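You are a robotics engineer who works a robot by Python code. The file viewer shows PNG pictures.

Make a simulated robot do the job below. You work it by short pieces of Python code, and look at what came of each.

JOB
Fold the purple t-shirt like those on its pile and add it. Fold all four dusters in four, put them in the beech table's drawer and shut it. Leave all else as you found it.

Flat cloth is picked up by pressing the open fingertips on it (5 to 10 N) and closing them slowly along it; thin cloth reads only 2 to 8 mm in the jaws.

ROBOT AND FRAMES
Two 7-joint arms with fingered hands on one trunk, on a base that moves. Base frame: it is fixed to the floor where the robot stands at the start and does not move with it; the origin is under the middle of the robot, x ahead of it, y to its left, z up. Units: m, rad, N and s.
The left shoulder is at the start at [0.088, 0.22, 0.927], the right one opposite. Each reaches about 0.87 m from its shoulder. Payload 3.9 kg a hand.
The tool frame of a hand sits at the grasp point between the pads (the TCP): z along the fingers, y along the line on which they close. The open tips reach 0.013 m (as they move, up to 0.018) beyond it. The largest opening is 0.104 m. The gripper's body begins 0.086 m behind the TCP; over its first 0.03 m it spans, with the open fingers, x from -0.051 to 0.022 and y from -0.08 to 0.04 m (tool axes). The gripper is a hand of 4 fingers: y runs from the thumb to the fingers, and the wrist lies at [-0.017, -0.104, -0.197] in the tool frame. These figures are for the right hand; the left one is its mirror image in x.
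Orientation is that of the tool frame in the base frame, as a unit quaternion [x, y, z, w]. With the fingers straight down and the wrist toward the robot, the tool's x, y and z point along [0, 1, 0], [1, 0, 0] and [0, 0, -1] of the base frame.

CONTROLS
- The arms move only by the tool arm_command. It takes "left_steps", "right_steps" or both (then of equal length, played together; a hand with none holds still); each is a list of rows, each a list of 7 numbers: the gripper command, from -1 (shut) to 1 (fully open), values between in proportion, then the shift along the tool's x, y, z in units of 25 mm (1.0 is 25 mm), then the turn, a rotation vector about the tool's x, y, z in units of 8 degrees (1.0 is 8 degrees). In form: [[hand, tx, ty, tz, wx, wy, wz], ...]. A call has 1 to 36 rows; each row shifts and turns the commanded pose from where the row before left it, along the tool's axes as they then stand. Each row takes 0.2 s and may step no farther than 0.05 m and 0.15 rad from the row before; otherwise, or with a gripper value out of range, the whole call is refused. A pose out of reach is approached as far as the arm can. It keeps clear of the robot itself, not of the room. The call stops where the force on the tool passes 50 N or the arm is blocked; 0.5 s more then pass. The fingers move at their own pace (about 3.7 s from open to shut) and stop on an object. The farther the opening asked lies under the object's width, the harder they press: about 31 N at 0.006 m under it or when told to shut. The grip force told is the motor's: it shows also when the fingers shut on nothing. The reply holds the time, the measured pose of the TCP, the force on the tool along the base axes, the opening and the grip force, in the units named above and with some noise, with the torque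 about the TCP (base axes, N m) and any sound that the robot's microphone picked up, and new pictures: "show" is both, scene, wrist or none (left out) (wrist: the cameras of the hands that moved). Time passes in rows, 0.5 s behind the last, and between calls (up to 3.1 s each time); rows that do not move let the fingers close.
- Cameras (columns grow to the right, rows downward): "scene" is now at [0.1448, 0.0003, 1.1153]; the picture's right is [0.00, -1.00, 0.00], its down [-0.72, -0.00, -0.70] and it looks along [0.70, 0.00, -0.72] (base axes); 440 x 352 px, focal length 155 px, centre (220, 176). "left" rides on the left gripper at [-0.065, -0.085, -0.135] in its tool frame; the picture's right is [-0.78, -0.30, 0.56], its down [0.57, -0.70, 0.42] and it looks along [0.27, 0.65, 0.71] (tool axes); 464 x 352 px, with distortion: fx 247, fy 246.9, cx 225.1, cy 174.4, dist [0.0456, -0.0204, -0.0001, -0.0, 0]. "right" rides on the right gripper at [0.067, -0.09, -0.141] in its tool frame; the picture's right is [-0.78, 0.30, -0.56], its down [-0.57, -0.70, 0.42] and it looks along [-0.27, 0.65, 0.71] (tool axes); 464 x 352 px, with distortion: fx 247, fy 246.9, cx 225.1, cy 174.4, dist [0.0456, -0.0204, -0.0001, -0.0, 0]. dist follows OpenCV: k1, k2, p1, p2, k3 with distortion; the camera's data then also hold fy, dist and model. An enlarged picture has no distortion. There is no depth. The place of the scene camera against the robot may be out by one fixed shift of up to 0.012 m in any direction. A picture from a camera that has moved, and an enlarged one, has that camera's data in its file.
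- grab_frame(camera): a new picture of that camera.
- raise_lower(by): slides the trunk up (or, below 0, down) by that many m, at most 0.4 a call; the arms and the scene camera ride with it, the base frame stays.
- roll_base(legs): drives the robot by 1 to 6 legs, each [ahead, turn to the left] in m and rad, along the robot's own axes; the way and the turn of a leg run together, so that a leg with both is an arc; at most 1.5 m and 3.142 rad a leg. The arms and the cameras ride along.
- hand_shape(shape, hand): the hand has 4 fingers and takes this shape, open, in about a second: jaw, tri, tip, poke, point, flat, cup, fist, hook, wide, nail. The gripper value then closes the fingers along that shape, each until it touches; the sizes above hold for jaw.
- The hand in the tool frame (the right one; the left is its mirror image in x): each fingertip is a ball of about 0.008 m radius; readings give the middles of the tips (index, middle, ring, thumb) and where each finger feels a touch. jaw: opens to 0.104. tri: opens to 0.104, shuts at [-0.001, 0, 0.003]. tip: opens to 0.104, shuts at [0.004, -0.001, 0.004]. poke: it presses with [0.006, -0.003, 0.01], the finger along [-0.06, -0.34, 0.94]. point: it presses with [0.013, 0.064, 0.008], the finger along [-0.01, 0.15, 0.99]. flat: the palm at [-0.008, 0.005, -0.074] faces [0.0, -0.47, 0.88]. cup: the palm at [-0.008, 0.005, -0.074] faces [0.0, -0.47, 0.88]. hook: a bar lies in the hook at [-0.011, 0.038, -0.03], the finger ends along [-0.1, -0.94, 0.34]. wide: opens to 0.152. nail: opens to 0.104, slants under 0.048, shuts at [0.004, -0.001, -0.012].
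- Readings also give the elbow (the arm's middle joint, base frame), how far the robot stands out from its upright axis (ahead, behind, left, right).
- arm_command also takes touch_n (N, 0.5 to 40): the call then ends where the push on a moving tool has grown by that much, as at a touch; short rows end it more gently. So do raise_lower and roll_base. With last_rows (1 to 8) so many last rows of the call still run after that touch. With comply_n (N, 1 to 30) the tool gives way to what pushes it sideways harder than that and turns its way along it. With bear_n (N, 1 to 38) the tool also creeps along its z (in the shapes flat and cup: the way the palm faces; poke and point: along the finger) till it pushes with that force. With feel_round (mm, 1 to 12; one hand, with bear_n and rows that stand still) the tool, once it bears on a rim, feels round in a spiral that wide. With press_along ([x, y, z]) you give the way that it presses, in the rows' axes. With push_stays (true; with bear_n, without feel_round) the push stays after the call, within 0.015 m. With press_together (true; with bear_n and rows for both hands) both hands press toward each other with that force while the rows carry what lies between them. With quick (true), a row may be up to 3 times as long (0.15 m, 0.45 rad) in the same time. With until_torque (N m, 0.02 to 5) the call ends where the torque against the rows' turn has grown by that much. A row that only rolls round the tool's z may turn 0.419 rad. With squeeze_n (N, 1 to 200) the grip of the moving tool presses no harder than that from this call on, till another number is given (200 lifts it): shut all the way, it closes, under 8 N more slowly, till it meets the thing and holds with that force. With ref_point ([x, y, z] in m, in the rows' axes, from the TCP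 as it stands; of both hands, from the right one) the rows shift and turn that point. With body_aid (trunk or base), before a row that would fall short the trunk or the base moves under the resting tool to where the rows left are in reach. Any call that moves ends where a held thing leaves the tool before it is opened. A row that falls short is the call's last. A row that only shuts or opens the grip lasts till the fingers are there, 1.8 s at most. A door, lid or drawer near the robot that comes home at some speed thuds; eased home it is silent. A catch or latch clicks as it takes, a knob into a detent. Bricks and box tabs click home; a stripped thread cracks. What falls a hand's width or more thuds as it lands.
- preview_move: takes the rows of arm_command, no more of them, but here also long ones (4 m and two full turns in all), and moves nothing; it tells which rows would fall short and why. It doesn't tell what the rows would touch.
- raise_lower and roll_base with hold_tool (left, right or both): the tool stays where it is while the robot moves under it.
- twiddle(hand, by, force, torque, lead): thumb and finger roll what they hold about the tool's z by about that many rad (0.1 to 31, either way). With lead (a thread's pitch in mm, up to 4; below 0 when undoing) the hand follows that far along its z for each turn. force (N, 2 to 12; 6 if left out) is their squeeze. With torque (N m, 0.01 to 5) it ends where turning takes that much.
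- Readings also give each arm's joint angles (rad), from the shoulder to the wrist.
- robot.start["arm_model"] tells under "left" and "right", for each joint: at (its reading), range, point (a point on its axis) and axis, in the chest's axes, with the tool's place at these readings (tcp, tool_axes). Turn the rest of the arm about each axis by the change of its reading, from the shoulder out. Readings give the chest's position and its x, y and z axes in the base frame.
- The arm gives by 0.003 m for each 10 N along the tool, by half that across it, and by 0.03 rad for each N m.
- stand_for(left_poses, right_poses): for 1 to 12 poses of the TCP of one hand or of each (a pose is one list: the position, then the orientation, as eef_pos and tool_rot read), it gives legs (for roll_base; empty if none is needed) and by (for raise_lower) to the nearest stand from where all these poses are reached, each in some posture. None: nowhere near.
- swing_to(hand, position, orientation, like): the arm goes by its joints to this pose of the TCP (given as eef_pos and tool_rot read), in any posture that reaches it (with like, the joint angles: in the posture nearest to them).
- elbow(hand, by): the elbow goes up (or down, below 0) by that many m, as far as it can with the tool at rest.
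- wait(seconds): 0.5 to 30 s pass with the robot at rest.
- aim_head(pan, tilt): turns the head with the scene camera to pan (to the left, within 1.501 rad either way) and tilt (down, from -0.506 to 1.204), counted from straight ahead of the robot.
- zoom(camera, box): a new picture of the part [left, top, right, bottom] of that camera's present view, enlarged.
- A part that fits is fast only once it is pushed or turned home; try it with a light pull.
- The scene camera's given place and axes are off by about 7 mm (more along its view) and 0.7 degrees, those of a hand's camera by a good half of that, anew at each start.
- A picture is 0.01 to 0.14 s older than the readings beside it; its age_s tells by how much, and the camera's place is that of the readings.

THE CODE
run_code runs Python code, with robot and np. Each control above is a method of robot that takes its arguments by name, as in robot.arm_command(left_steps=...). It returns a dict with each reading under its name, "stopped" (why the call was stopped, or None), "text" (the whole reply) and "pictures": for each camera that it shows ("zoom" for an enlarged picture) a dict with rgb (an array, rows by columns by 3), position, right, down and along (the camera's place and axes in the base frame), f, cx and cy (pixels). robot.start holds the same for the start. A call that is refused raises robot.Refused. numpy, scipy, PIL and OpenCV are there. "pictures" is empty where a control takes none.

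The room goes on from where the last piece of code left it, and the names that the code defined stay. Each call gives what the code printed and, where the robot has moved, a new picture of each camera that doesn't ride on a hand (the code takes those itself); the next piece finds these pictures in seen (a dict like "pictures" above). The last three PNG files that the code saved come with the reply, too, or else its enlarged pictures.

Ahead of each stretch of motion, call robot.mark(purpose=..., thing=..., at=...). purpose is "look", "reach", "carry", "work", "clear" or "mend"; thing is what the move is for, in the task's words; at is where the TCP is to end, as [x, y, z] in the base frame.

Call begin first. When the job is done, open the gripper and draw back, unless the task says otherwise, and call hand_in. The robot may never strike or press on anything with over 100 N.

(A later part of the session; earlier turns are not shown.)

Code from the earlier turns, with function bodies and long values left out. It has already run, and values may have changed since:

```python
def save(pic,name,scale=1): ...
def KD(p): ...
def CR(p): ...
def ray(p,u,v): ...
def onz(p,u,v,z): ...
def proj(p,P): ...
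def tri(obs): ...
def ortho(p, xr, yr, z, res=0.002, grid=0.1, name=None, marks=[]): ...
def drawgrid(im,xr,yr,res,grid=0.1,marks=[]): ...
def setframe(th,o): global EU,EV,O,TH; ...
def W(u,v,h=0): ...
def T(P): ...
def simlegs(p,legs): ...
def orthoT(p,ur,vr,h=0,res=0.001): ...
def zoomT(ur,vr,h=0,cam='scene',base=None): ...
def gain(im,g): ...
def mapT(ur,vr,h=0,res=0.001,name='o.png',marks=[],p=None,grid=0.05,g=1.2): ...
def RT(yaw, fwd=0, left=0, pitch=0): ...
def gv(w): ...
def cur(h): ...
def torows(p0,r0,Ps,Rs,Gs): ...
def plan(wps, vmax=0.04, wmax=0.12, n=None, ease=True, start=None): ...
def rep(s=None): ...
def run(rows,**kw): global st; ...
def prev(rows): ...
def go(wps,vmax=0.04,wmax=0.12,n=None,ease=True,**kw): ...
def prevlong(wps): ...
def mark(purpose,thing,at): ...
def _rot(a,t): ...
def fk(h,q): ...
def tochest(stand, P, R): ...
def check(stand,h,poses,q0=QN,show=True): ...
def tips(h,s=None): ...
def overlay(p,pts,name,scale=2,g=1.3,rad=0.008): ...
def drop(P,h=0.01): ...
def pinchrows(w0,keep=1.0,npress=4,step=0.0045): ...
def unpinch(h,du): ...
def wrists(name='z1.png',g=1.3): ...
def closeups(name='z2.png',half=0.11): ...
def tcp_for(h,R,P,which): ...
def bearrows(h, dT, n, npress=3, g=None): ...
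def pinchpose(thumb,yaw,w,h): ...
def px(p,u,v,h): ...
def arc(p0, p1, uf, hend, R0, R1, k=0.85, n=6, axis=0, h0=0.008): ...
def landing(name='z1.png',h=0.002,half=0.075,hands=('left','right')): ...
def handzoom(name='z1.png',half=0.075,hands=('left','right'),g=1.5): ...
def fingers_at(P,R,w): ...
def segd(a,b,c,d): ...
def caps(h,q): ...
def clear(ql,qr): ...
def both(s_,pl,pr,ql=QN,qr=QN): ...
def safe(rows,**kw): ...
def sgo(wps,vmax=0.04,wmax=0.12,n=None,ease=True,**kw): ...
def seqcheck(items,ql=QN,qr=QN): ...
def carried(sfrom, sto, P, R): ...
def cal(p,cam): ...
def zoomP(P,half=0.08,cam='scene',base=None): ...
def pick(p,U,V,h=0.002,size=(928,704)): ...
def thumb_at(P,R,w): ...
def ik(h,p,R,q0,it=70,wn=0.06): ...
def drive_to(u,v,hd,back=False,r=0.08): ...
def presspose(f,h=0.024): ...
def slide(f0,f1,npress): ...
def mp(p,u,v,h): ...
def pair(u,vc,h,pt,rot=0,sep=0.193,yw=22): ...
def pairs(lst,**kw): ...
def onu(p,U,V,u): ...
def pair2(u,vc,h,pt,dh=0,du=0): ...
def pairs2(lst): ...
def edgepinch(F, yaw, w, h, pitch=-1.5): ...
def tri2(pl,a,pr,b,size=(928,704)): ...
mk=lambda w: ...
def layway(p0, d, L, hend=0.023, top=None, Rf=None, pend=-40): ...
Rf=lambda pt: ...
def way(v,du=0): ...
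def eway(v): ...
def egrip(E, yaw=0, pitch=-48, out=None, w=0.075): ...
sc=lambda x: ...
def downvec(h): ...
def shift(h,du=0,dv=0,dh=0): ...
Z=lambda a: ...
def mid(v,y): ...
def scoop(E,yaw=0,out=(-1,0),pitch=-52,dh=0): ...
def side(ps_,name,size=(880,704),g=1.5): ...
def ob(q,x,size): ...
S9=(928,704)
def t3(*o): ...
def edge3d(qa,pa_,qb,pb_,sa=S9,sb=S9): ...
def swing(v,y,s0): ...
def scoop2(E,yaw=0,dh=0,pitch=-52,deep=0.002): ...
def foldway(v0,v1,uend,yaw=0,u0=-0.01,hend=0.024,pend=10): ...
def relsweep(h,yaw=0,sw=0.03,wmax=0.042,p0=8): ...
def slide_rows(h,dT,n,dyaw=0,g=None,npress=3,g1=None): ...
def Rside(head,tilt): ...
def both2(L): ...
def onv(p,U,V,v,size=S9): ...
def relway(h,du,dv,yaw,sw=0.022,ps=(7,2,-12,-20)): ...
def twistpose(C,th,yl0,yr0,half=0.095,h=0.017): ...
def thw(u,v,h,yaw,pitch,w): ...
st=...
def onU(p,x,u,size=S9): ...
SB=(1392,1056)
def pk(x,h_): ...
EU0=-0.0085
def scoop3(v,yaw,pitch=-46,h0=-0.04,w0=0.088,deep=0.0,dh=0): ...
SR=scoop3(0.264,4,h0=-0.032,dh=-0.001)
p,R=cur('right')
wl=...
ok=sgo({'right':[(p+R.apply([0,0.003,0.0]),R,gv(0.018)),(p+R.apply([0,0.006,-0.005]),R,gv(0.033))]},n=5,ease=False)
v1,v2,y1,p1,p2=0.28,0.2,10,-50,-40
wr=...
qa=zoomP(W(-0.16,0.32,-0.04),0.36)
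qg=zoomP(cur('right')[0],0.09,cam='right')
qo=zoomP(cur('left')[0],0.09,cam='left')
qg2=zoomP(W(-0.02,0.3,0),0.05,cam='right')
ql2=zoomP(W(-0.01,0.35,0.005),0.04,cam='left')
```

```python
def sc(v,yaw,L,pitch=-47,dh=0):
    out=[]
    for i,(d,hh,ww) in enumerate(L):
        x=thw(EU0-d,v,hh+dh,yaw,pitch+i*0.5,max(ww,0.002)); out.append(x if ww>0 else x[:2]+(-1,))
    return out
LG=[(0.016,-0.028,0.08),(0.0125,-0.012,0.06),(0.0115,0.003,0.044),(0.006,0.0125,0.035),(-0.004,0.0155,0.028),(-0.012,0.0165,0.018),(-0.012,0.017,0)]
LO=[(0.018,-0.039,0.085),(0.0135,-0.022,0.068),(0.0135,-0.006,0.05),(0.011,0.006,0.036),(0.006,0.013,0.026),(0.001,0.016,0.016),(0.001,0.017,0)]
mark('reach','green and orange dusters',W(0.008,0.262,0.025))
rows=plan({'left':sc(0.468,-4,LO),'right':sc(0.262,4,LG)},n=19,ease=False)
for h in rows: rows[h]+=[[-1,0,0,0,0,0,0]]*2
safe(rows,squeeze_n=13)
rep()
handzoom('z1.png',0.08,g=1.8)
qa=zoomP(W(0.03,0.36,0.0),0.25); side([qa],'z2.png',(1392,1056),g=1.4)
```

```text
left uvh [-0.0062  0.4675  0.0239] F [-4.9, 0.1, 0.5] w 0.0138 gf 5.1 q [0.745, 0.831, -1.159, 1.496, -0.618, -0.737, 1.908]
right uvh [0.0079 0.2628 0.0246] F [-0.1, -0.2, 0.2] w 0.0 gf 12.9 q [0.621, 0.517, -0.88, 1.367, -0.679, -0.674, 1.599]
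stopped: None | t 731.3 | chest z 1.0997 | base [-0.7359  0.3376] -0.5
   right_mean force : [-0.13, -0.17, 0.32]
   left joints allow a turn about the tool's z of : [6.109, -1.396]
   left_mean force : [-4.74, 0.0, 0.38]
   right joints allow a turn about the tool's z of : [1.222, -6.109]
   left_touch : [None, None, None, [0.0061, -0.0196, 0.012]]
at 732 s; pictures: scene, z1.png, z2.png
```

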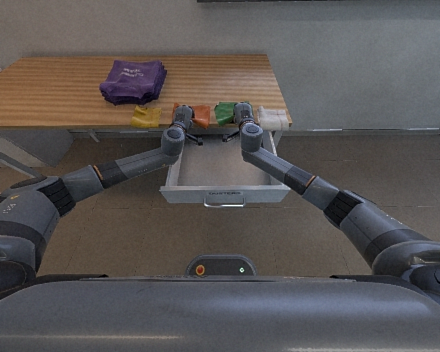

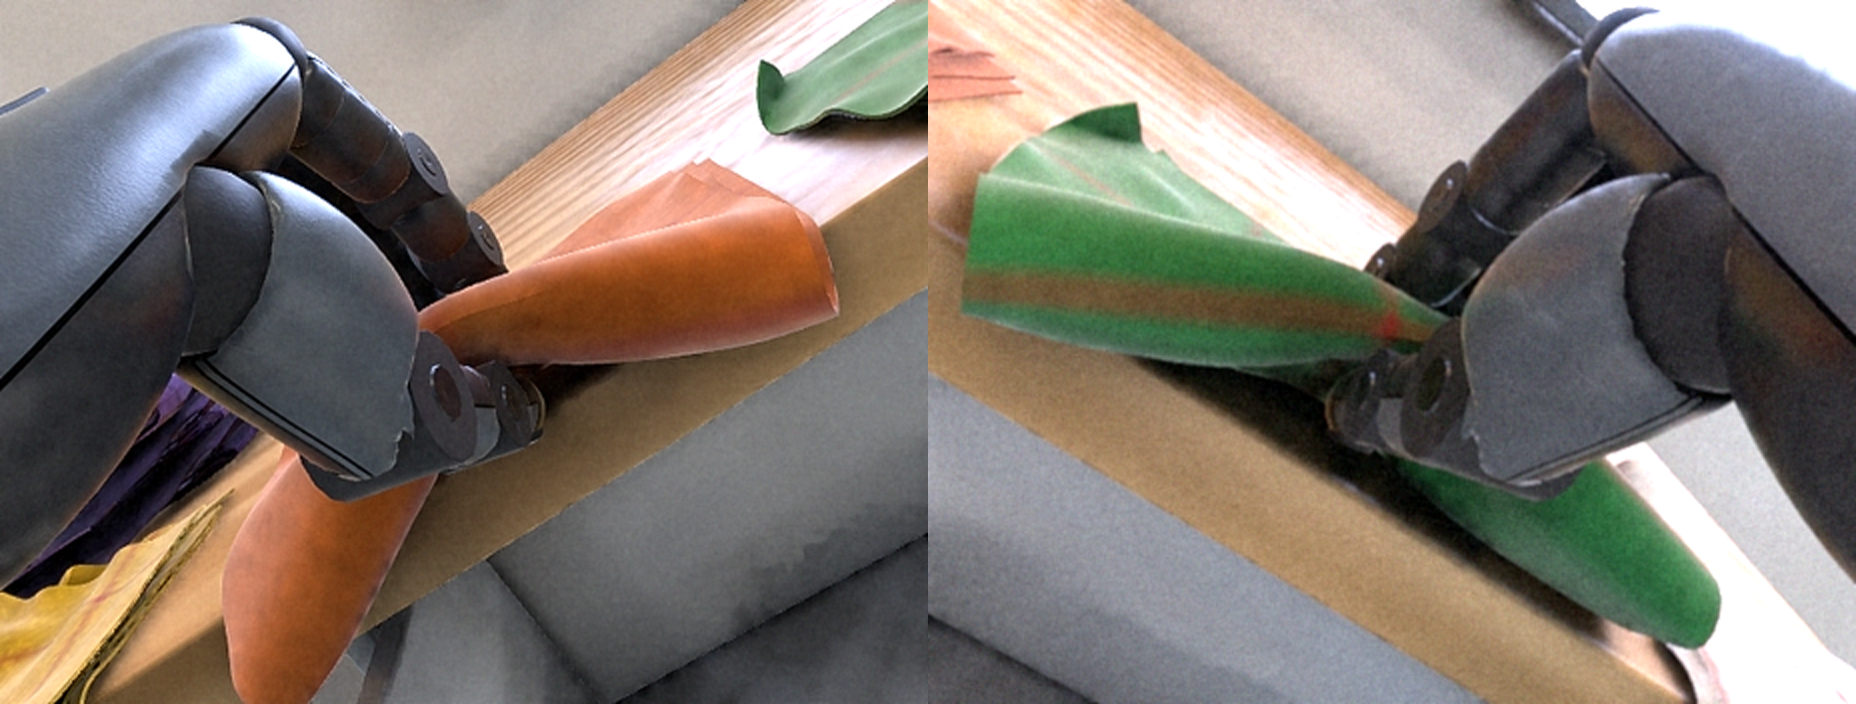

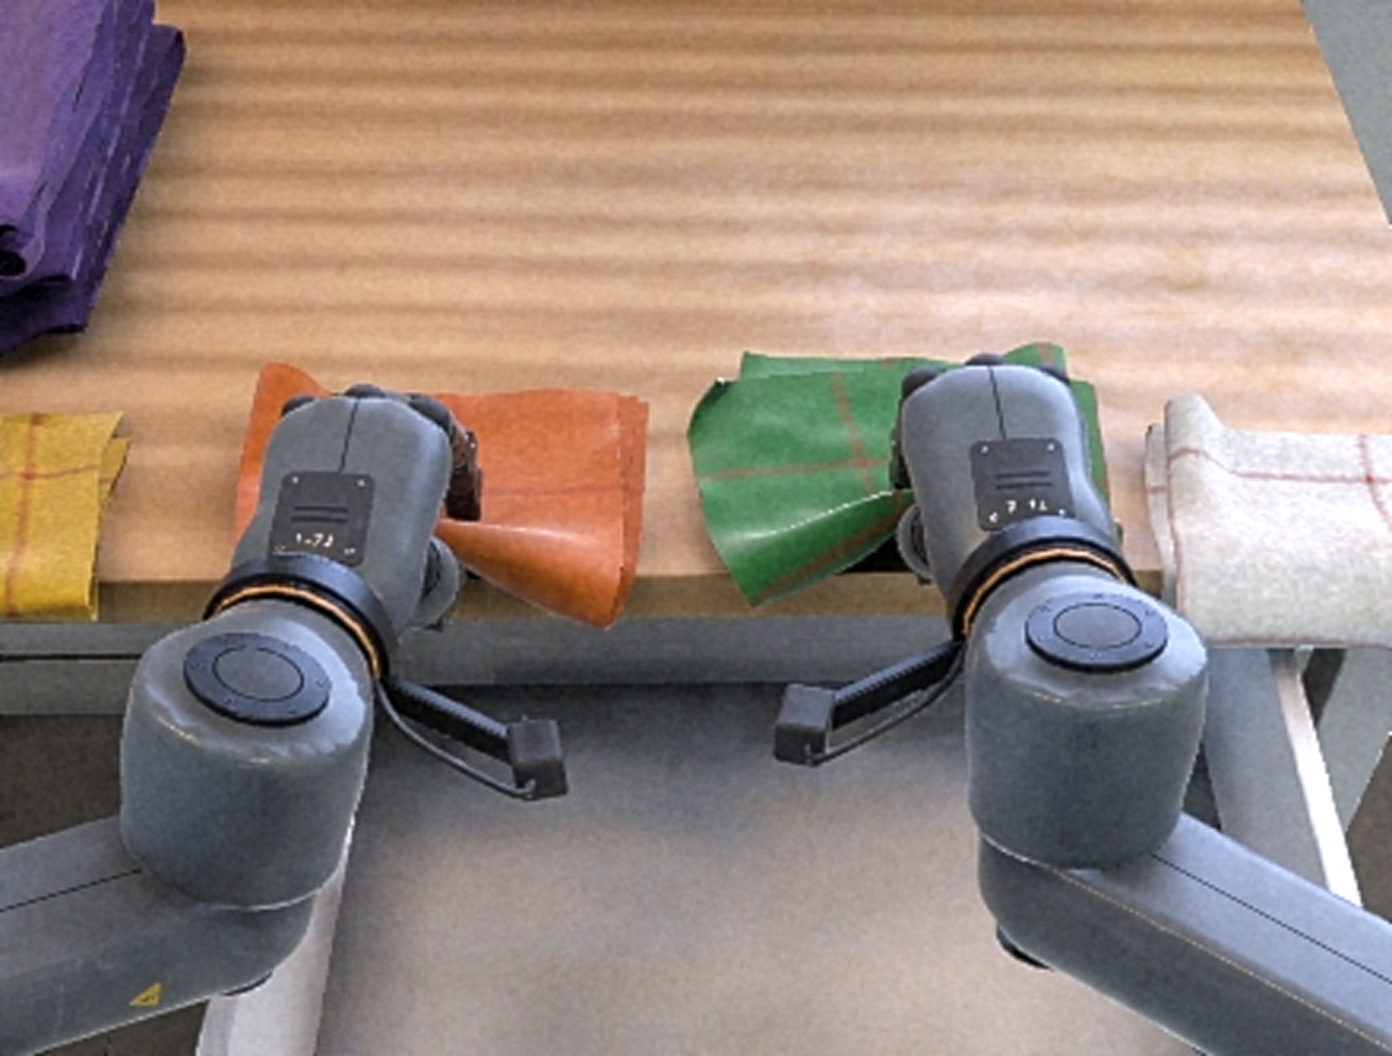

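```python
rows=plan({'left':[(shift('left',-0.001,0,0.007),None,-1)]},n=3,ease=False); rows['left']+=[[-1,0,0,0,0,0,0]]*2
safe(rows)
rep()
handzoom('z1.png',0.06,g=1.8)
```

```text
left uvh [-0.0053  0.4684  0.0317] F [-0.2, -0.6, 0.0] w 0.0042 gf 12.8 q [0.749, 0.841, -1.152, 1.515, -0.604, -0.74, 1.894]
right uvh [0.0083 0.2627 0.0244] F [0.0, -0.1, 0.1] w 0.0 gf 12.7 q [0.621, 0.517, -0.88, 1.367, -0.679, -0.674, 1.599]
stopped: None | t 733.2 | chest z 1.0997 | base [-0.7359  0.3376] -0.5
   right_mean force : [0.05, -0.14, 0.12]
   left joints allow a turn about the tool's z of : [6.109, -2.793]
   left_mean force : [-0.2, -0.55, 0.07]
at 733 s; pictures: scene, z1.png
```

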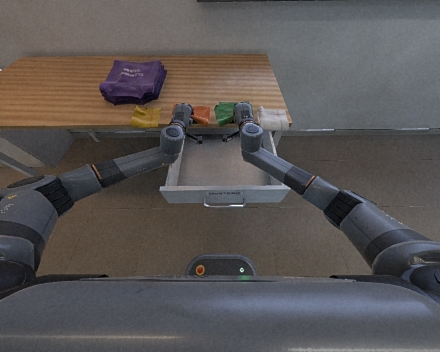

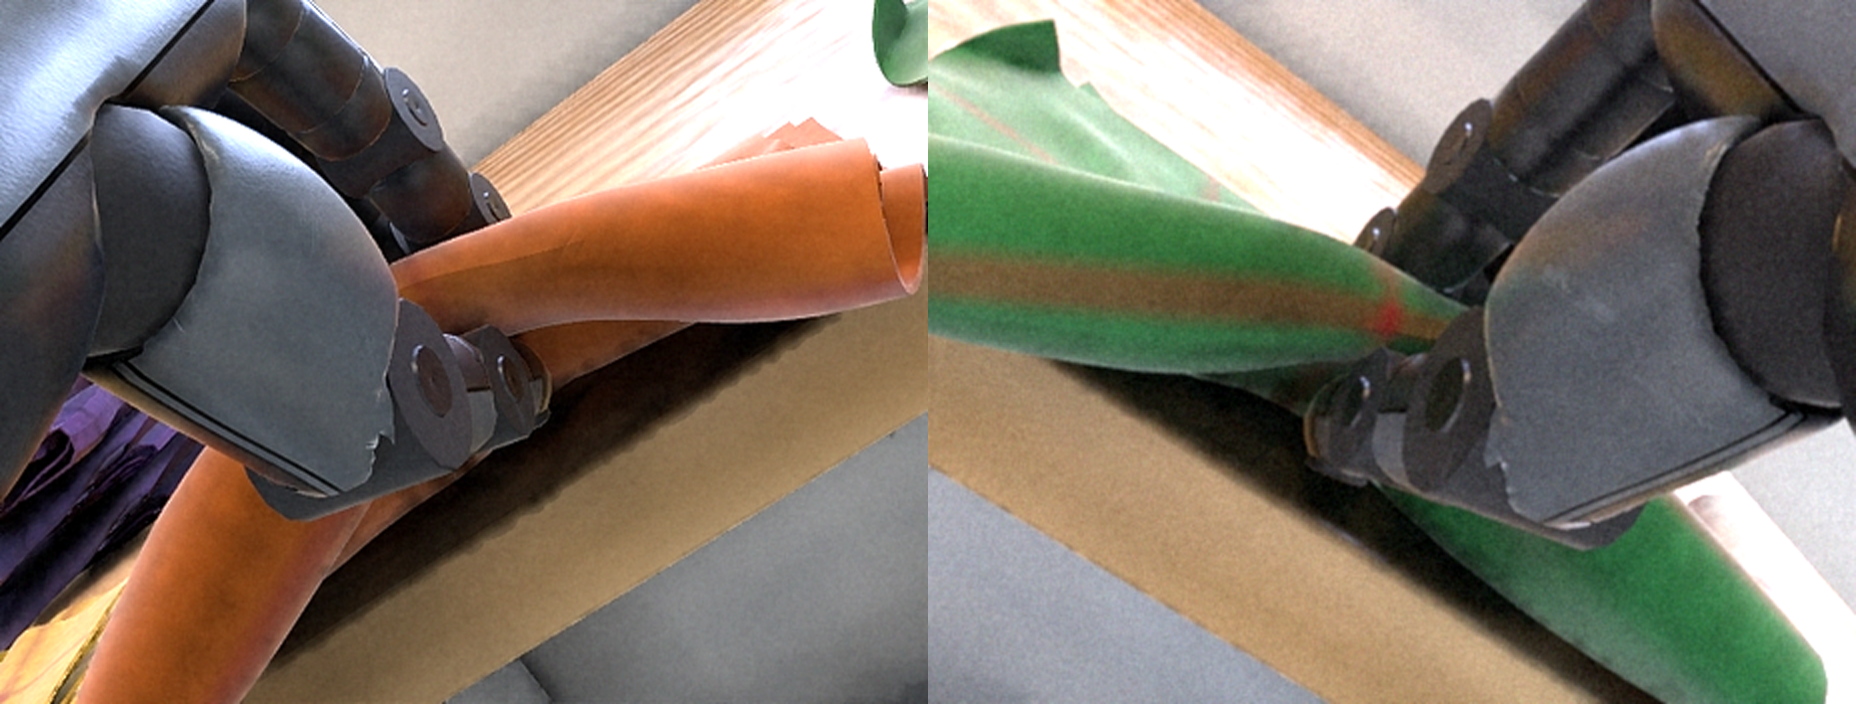

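```python
mark('carry','green duster',W(-0.18,0.21,-0.12))
wr=[(W(-0.035,0.257,0.028),RT(4,pitch=-38),-1),(W(-0.075,0.248,0.008),RT(4,pitch=-26),-1),(W(-0.098,0.242,-0.035),RT(4,pitch=-15),-1)]
sgo({'right':wr},vmax=0.015,wmax=0.06)
rep()
q1=zoomP(shift('right',0.03,0,0.0),0.11,cam='right'); q2=zoomP(W(-0.05,0.26,-0.02),0.16); side([q1,q2],'z1.png',S9,g=1.6)
try:
    q3=zoomP(W(-0.05,0.3,-0.02),0.1,cam='left'); side([q3],'z2.png',S9)
except Exception as e: print(e)
```

```text
left uvh [-0.0052  0.4683  0.0314] F [-0.3, -0.5, 0.2] w 0.0026 gf 13.0 q [0.749, 0.84, -1.152, 1.511, -0.606, -0.74, 1.895]
right uvh [-0.0978  0.2415 -0.0353] F [-0.2, -0.2, 0.2] w 0.0 gf 13.3 q [0.571, 0.705, -0.946, 1.787, 0.054, -1.049, 1.169]
stopped: None | t 736.0 | chest z 1.0999 | base [-0.7359  0.3376] -0.5
   right joints allow a turn about the tool's z of : [2.618, -1.047]
-9676 is not a number from 0 to 464
at 736 s; pictures: scene, z1.png
```

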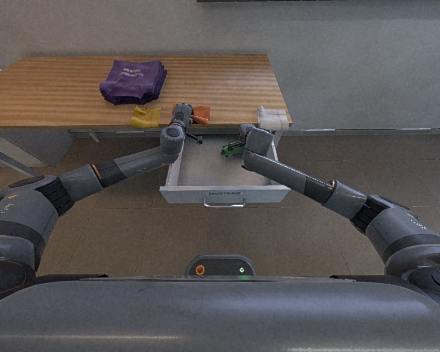

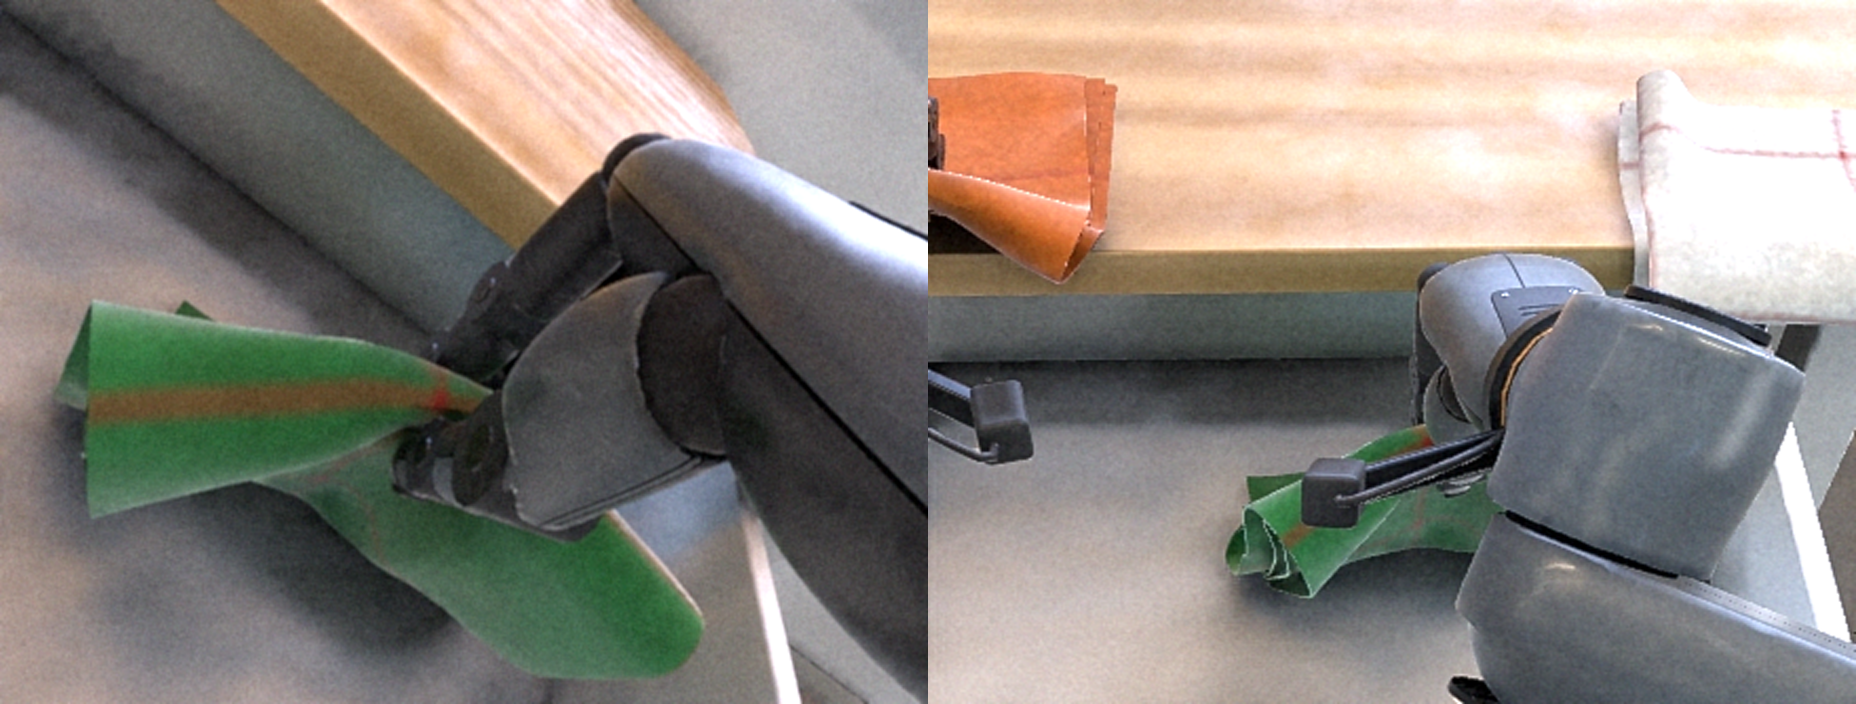

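```python
q1=zoomP(W(-0.10,0.27,-0.08),0.13,cam='right'); q2=zoomP(W(-0.10,0.27,-0.09),0.10); side([q1,q2],'z1.png',S9,g=1.7)
wrists('z2.png',g=1.6)
print(T(q1['position']),T(q2['position']))
```

```text
[-0.2272  0.2993  0.0774] [-0.6022  0.3396  0.4788]
at 736 s; pictures: z1.png, z2.png
```

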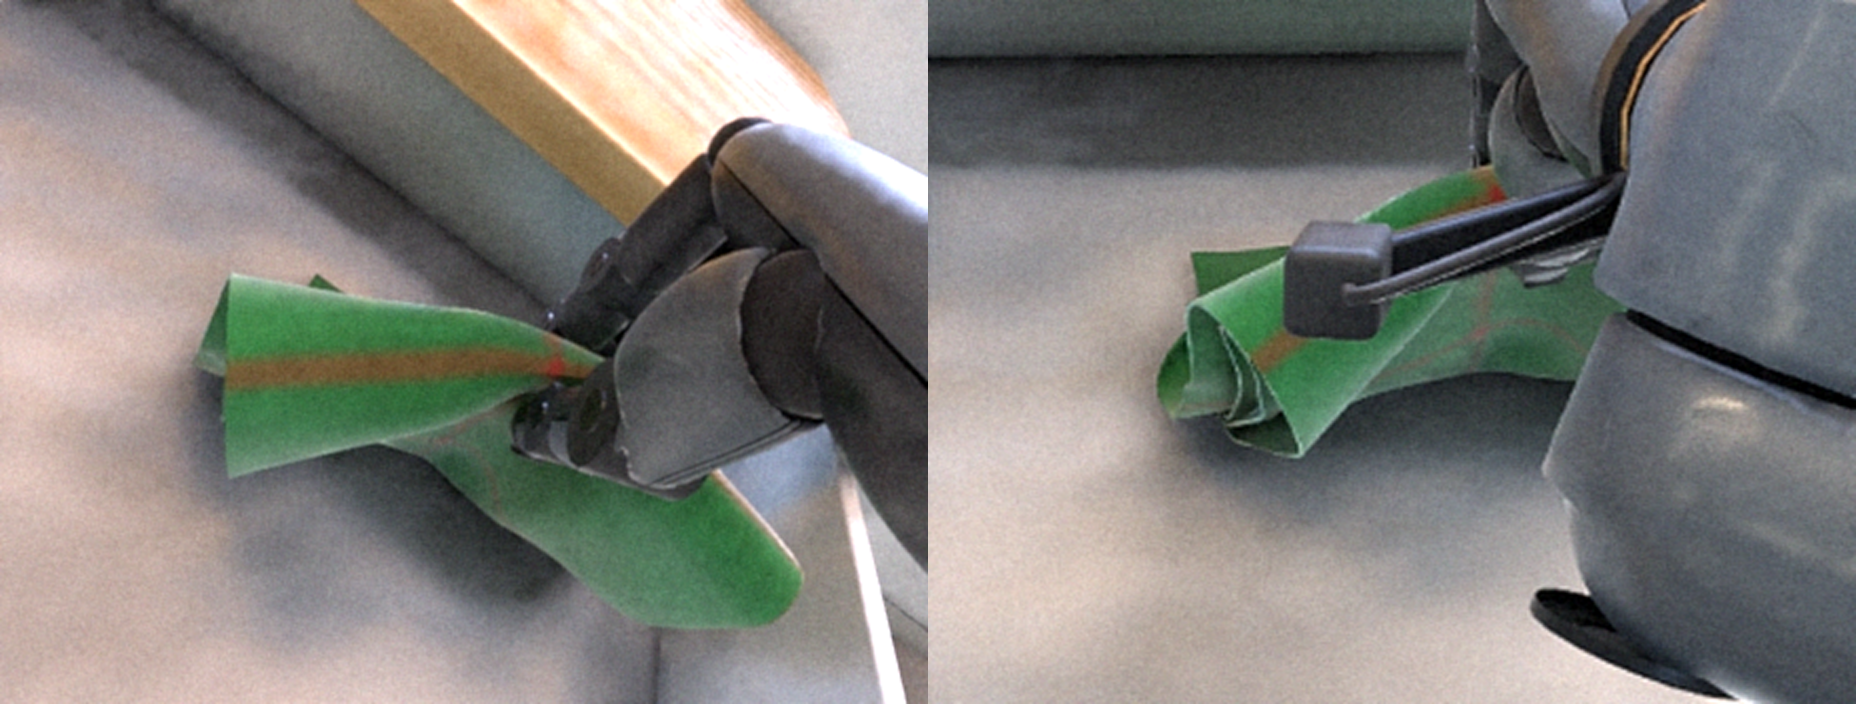

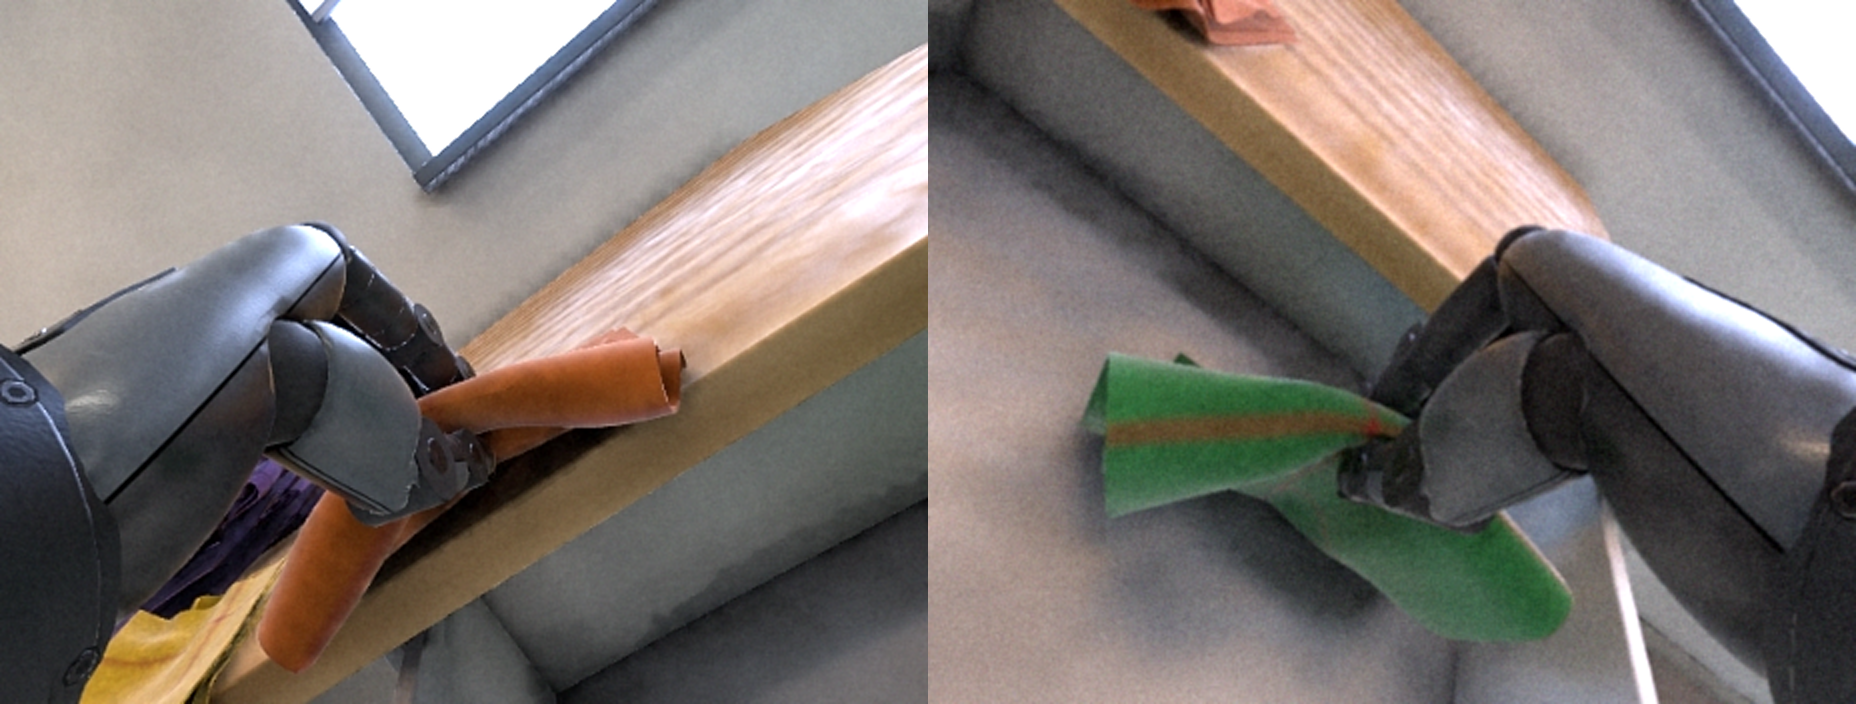

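```python
print('roll left end top',t3((q1,(232,275),S9),(q2,(262,305),S9)))
print('roll left end near',t3((q1,(230,478),S9),(q2,(372,457),S9)))
print('far-left corner',t3((q1,(318,275),S9),(q2,(263,252),S9)))
print('cross',t3((q1,(478,430),S9),(q2,(553,335),S9)),'dot',t3((q1,(556,368),S9),(q2,(568,193),S9)))
print('floor contact',pick(q2,553,372,-0.14),pick(q1,500,520,-0.14),'left lobe',pick(q2,232,380,-0.135),pick(q1,196,360,-0.135))
for h_ in (-0.03,-0.05,-0.07): print(h_,'right wing end',pick(q1,800,580,h_),pick(q1,740,625,h_))
```

```text
roll left end top (array([-0.1215,  0.3269, -0.0444]), [0.0015, 0.0015])
roll left end near (array([-0.1482,  0.2986, -0.0726]), [0.0007, 0.0007])
far-left corner (array([ 0.0016,  0.3242, -0.1534]), [0.0017, 0.0017])
cross (array([-0.1116,  0.252 , -0.0592]), [0.004, 0.004]) dot (array([-0.1042,  0.2509, -0.022 ]), [0.0022, 0.0022])
floor contact [-0.0592  0.2406 -0.14  ] [-0.0687  0.1972 -0.14  ] left lobe [-0.0664  0.334  -0.135 ] [-0.0867  0.3319 -0.135 ]
-0.03 right wing end [-0.1085  0.1478 -0.03  ] [-0.1355  0.1754 -0.03  ]
-0.05 right wing end [-0.0864  0.1195 -0.05  ] [-0.1184  0.1523 -0.05  ]
-0.07 right wing end [-0.0643  0.0913 -0.07  ] [-0.1013  0.1293 -0.07  ]
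at 736 s; pictures: none, as the robot has not moved
```

```python
wr=[(W(-0.122,0.24,-0.06),RT(3,pitch=-14),-1),(W(-0.146,0.238,-0.092),RT(2,pitch=-13),-1),(W(-0.163,0.236,-0.116),RT(2,pitch=-12),-1)]
sgo({'right':wr},vmax=0.013,wmax=0.06)
rep(); print({k:T(st[k]) for k in st if 'elbow' in k})
q1=zoomP(W(-0.12,0.24,-0.13),0.14,cam='right'); q2=zoomP(W(-0.10,0.26,-0.13),0.15); side([q1,q2],'z1.png',S9,g=1.7)
```

```text
left uvh [-0.0052  0.4683  0.0315] F [-0.2, -0.6, 0.0] w 0.0026 gf 13.4 q [0.749, 0.84, -1.152, 1.511, -0.606, -0.74, 1.895]
right uvh [-0.1635  0.2357 -0.1156] F [0.1, 0.1, 0.2] w 0.0 gf 13.4 q [0.389, 0.703, -1.014, 1.806, -0.131, -1.025, 1.288]
stopped: None | t 738.9 | chest z 1.1001 | base [-0.7359  0.3376] -0.5
   right joints allow a turn about the tool's z of : [1.745, -1.222]
{'left_elbow': array([-0.4604,  0.7344,  0.1639]), 'right_elbow': array([-0.5374, -0.0433,  0.0871])}
at 739 s; pictures: scene, z1.png
```

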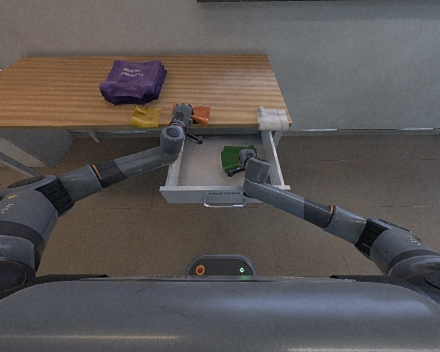

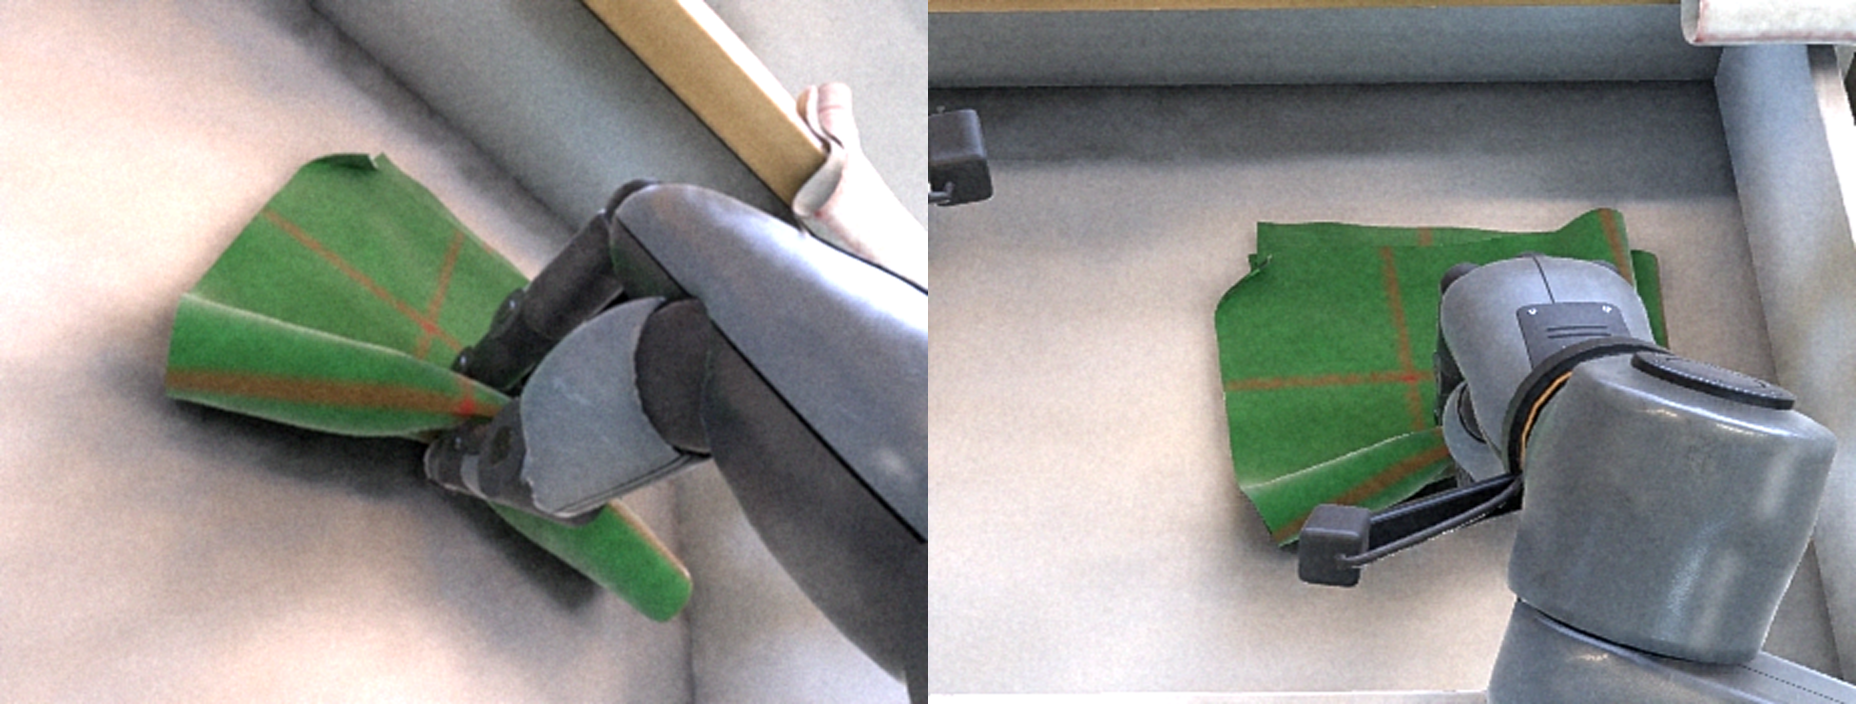

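```python
def fgw(u,v,h,yaw,pitch,w):
    R=RT(yaw,pitch=pitch); return (fingers_at(W(u,v,h),R,w),R,gv(w))
def letgo(hd,yaw,hlow,ps=(-10,-7,-5,-10)):
    p=T(cur(hd)[0]); f=p[0]+0.008
    return [fgw(f-0.001,p[1],hlow,yaw,ps[0],0.016),fgw(f-0.004,p[1],hlow+0.001,yaw,ps[1],0.038),fgw(f-0.006,p[1],hlow+0.008,yaw,ps[2],0.056),fgw(f-0.002,p[1],hlow+0.075,yaw,ps[3],0.062)]
wr=letgo('right',2,-0.121)
mark('clear','green duster',wr[-1][0])
sgo({'right':wr},vmax=0.02,wmax=0.06)
rep()
q1=zoomP(W(-0.11,0.24,-0.135),0.14,cam='right'); q2=zoomP(W(-0.10,0.26,-0.13),0.15); side([q1,q2],'z1.png',S9,g=1.7)
```

```text
left uvh [-0.0052  0.4683  0.0314] F [-0.2, -0.6, 0.1] w 0.0026 gf 13.1 q [0.749, 0.84, -1.152, 1.511, -0.607, -0.74, 1.895]
right uvh [-0.1959  0.2346 -0.049 ] F [-0.3, -0.2, 0.0] w 0.0595 gf 0.1 q [0.391, 0.794, -0.953, 2.077, 0.014, -1.23, 1.215]
stopped: None | t 742.1 | chest z 1.1002 | base [-0.7359  0.3376] -0.5
   right joints allow a turn about the tool's z of : [1.396, -4.363]
at 742 s; pictures: scene, z1.png
```

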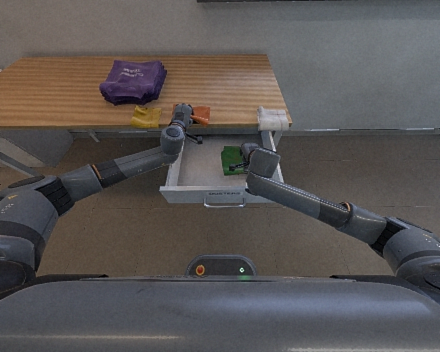

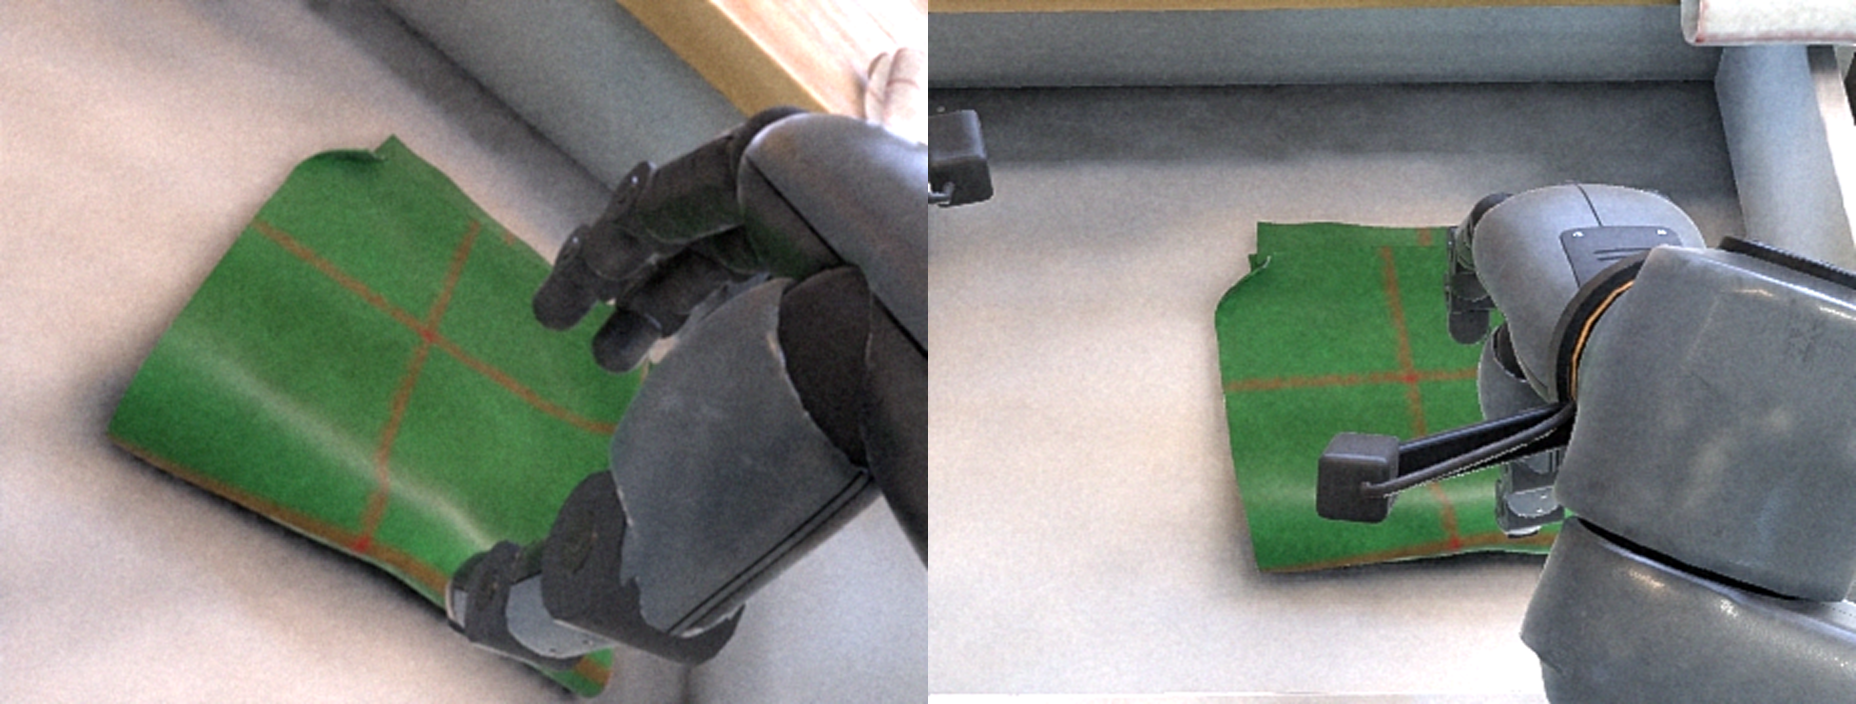

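```python
mark('carry','orange duster',W(-0.16,0.433,-0.118))
wl=[(W(-0.025,0.447,0.036),RT(-12,pitch=-42),-1),(W(-0.055,0.431,0.026),RT(-13,pitch=-34),-1),(W(-0.08,0.429,0.0),RT(-9,pitch=-24),-1),(W(-0.096,0.432,-0.036),RT(-4,pitch=-15),-1)]
wr=[(W(-0.175,0.21,0.015),RT(2,pitch=-22),gv(0.07)),(W(-0.125,0.13,0.05),RT(1,pitch=-36),gv(0.08)),thw(-0.095,0.074,-0.003,0,-45,0.086),thw(-0.06,0.071,-0.034,0,-47,0.086)]
sgo({'left':wl,'right':wr},vmax=0.022,wmax=0.07)
rep(); print(T(tips('right')[3]))
q1=zoomP(W(-0.09,0.42,-0.07),0.13,cam='left'); q2=zoomP(W(-0.09,0.40,-0.09),0.16); side([q1,q2],'z1.png',S9,g=1.7)
q3=zoomP(cur('right')[0],0.09,cam='right'); q4=zoomP(W(-0.04,0.09,-0.02),0.1); side([q3,q4],'z2.png',S9,g=1.5)
```

```text
left uvh [-0.0966  0.4316 -0.0359] F [-0.4, 0.3, 0.0] w 0.0029 gf 12.9 q [0.916, 0.908, -1.37, 1.812, 0.155, -0.981, 1.548]
right uvh [-0.0272  0.0702  0.0064] F [-0.4, -0.1, 0.4] w 0.0858 gf 0.1 q [0.244, 0.698, -0.475, 1.459, -0.988, -0.354, 1.777]
stopped: None | t 746.0 | chest z 1.0996 | base [-0.7359  0.3376] -0.5
   left joints allow a turn about the tool's z of : [6.283, -2.094]
   right joints allow a turn about the tool's z of : [3.316, -5.76]
[-0.0606  0.07   -0.0338]
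at 746 s; pictures: scene, z1.png, z2.png
```

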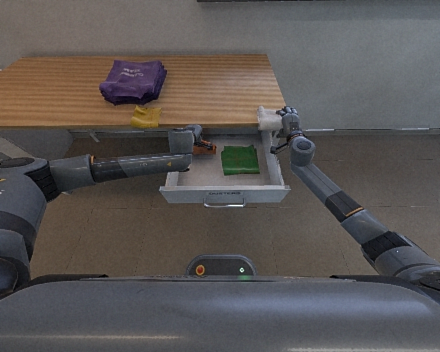

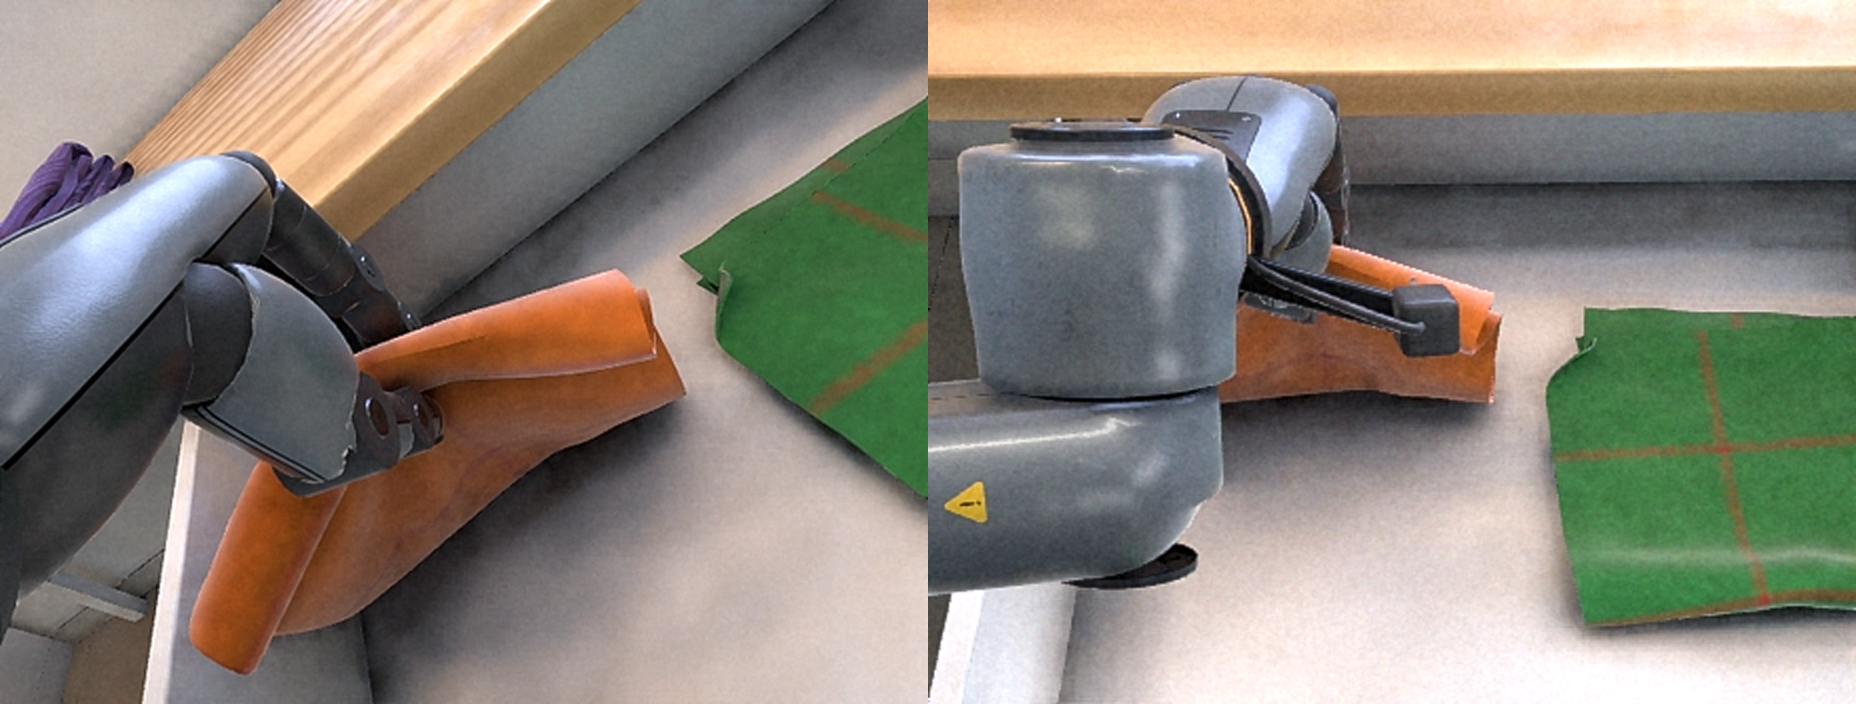

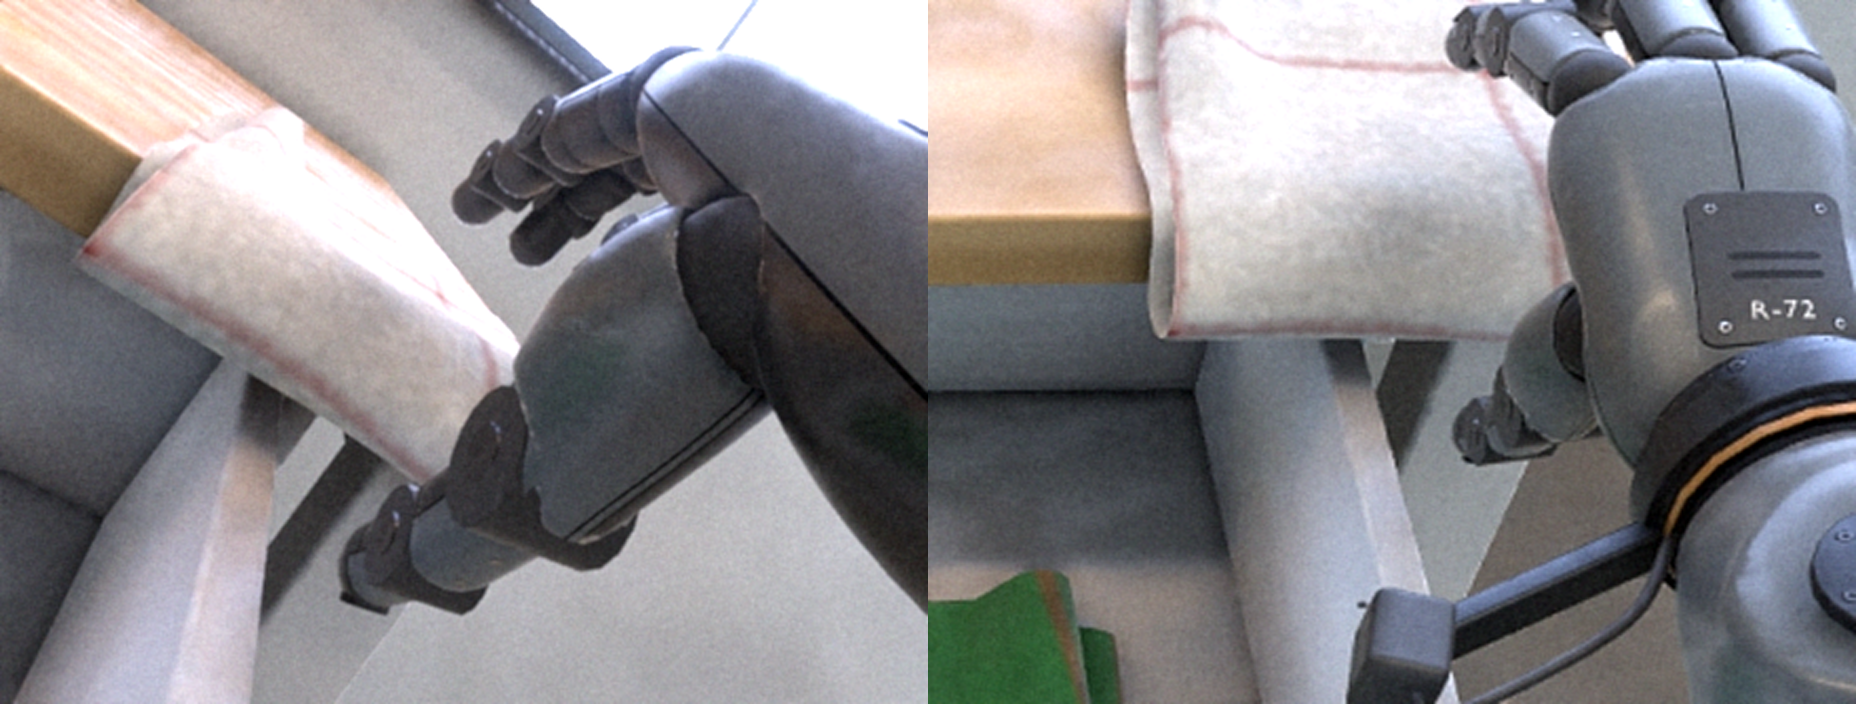

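```python
print('right edge at floor',pick(q2,567,402,-0.14),'left at floor',pick(q1,290,634,-0.135))
wl=[(W(-0.122,0.431,-0.06),RT(-3,pitch=-14),-1),(W(-0.146,0.431,-0.092),RT(-2,pitch=-13),-1),(W(-0.163,0.431,-0.116),RT(-2,pitch=-12),-1)]
sgo({'left':wl},vmax=0.013,wmax=0.06)
rep(); print({k:T(st[k]) for k in st if 'elbow' in k})
q1=zoomP(W(-0.12,0.43,-0.13),0.14,cam='left'); q2=zoomP(W(-0.10,0.42,-0.13),0.16); side([q1,q2],'z1.png',S9,g=1.7)
```

```text
right edge at floor [-0.0729  0.3576 -0.14  ] left at floor [-0.075   0.5738 -0.135 ]
left uvh [-0.1628  0.4316 -0.1159] F [-0.4, 0.4, 0.2] w 0.0029 gf 12.9 q [0.756, 0.871, -1.436, 1.829, -0.033, -1.035, 1.674]
right uvh [-0.0274  0.0704  0.0065] F [-0.4, -0.3, 0.4] w 0.0858 gf 0.0 q [0.246, 0.7, -0.476, 1.461, -0.984, -0.356, 1.775]
stopped: None | t 748.7 | chest z 1.0992 | base [-0.7359  0.3376] -0.5
   left joints allow a turn about the tool's z of : [6.283, -1.92]
{'left_elbow': array([-0.4668,  0.7409,  0.1629]), 'right_elbow': array([-0.5672, -0.0551,  0.081 ])}
at 749 s; pictures: scene, z1.png
```

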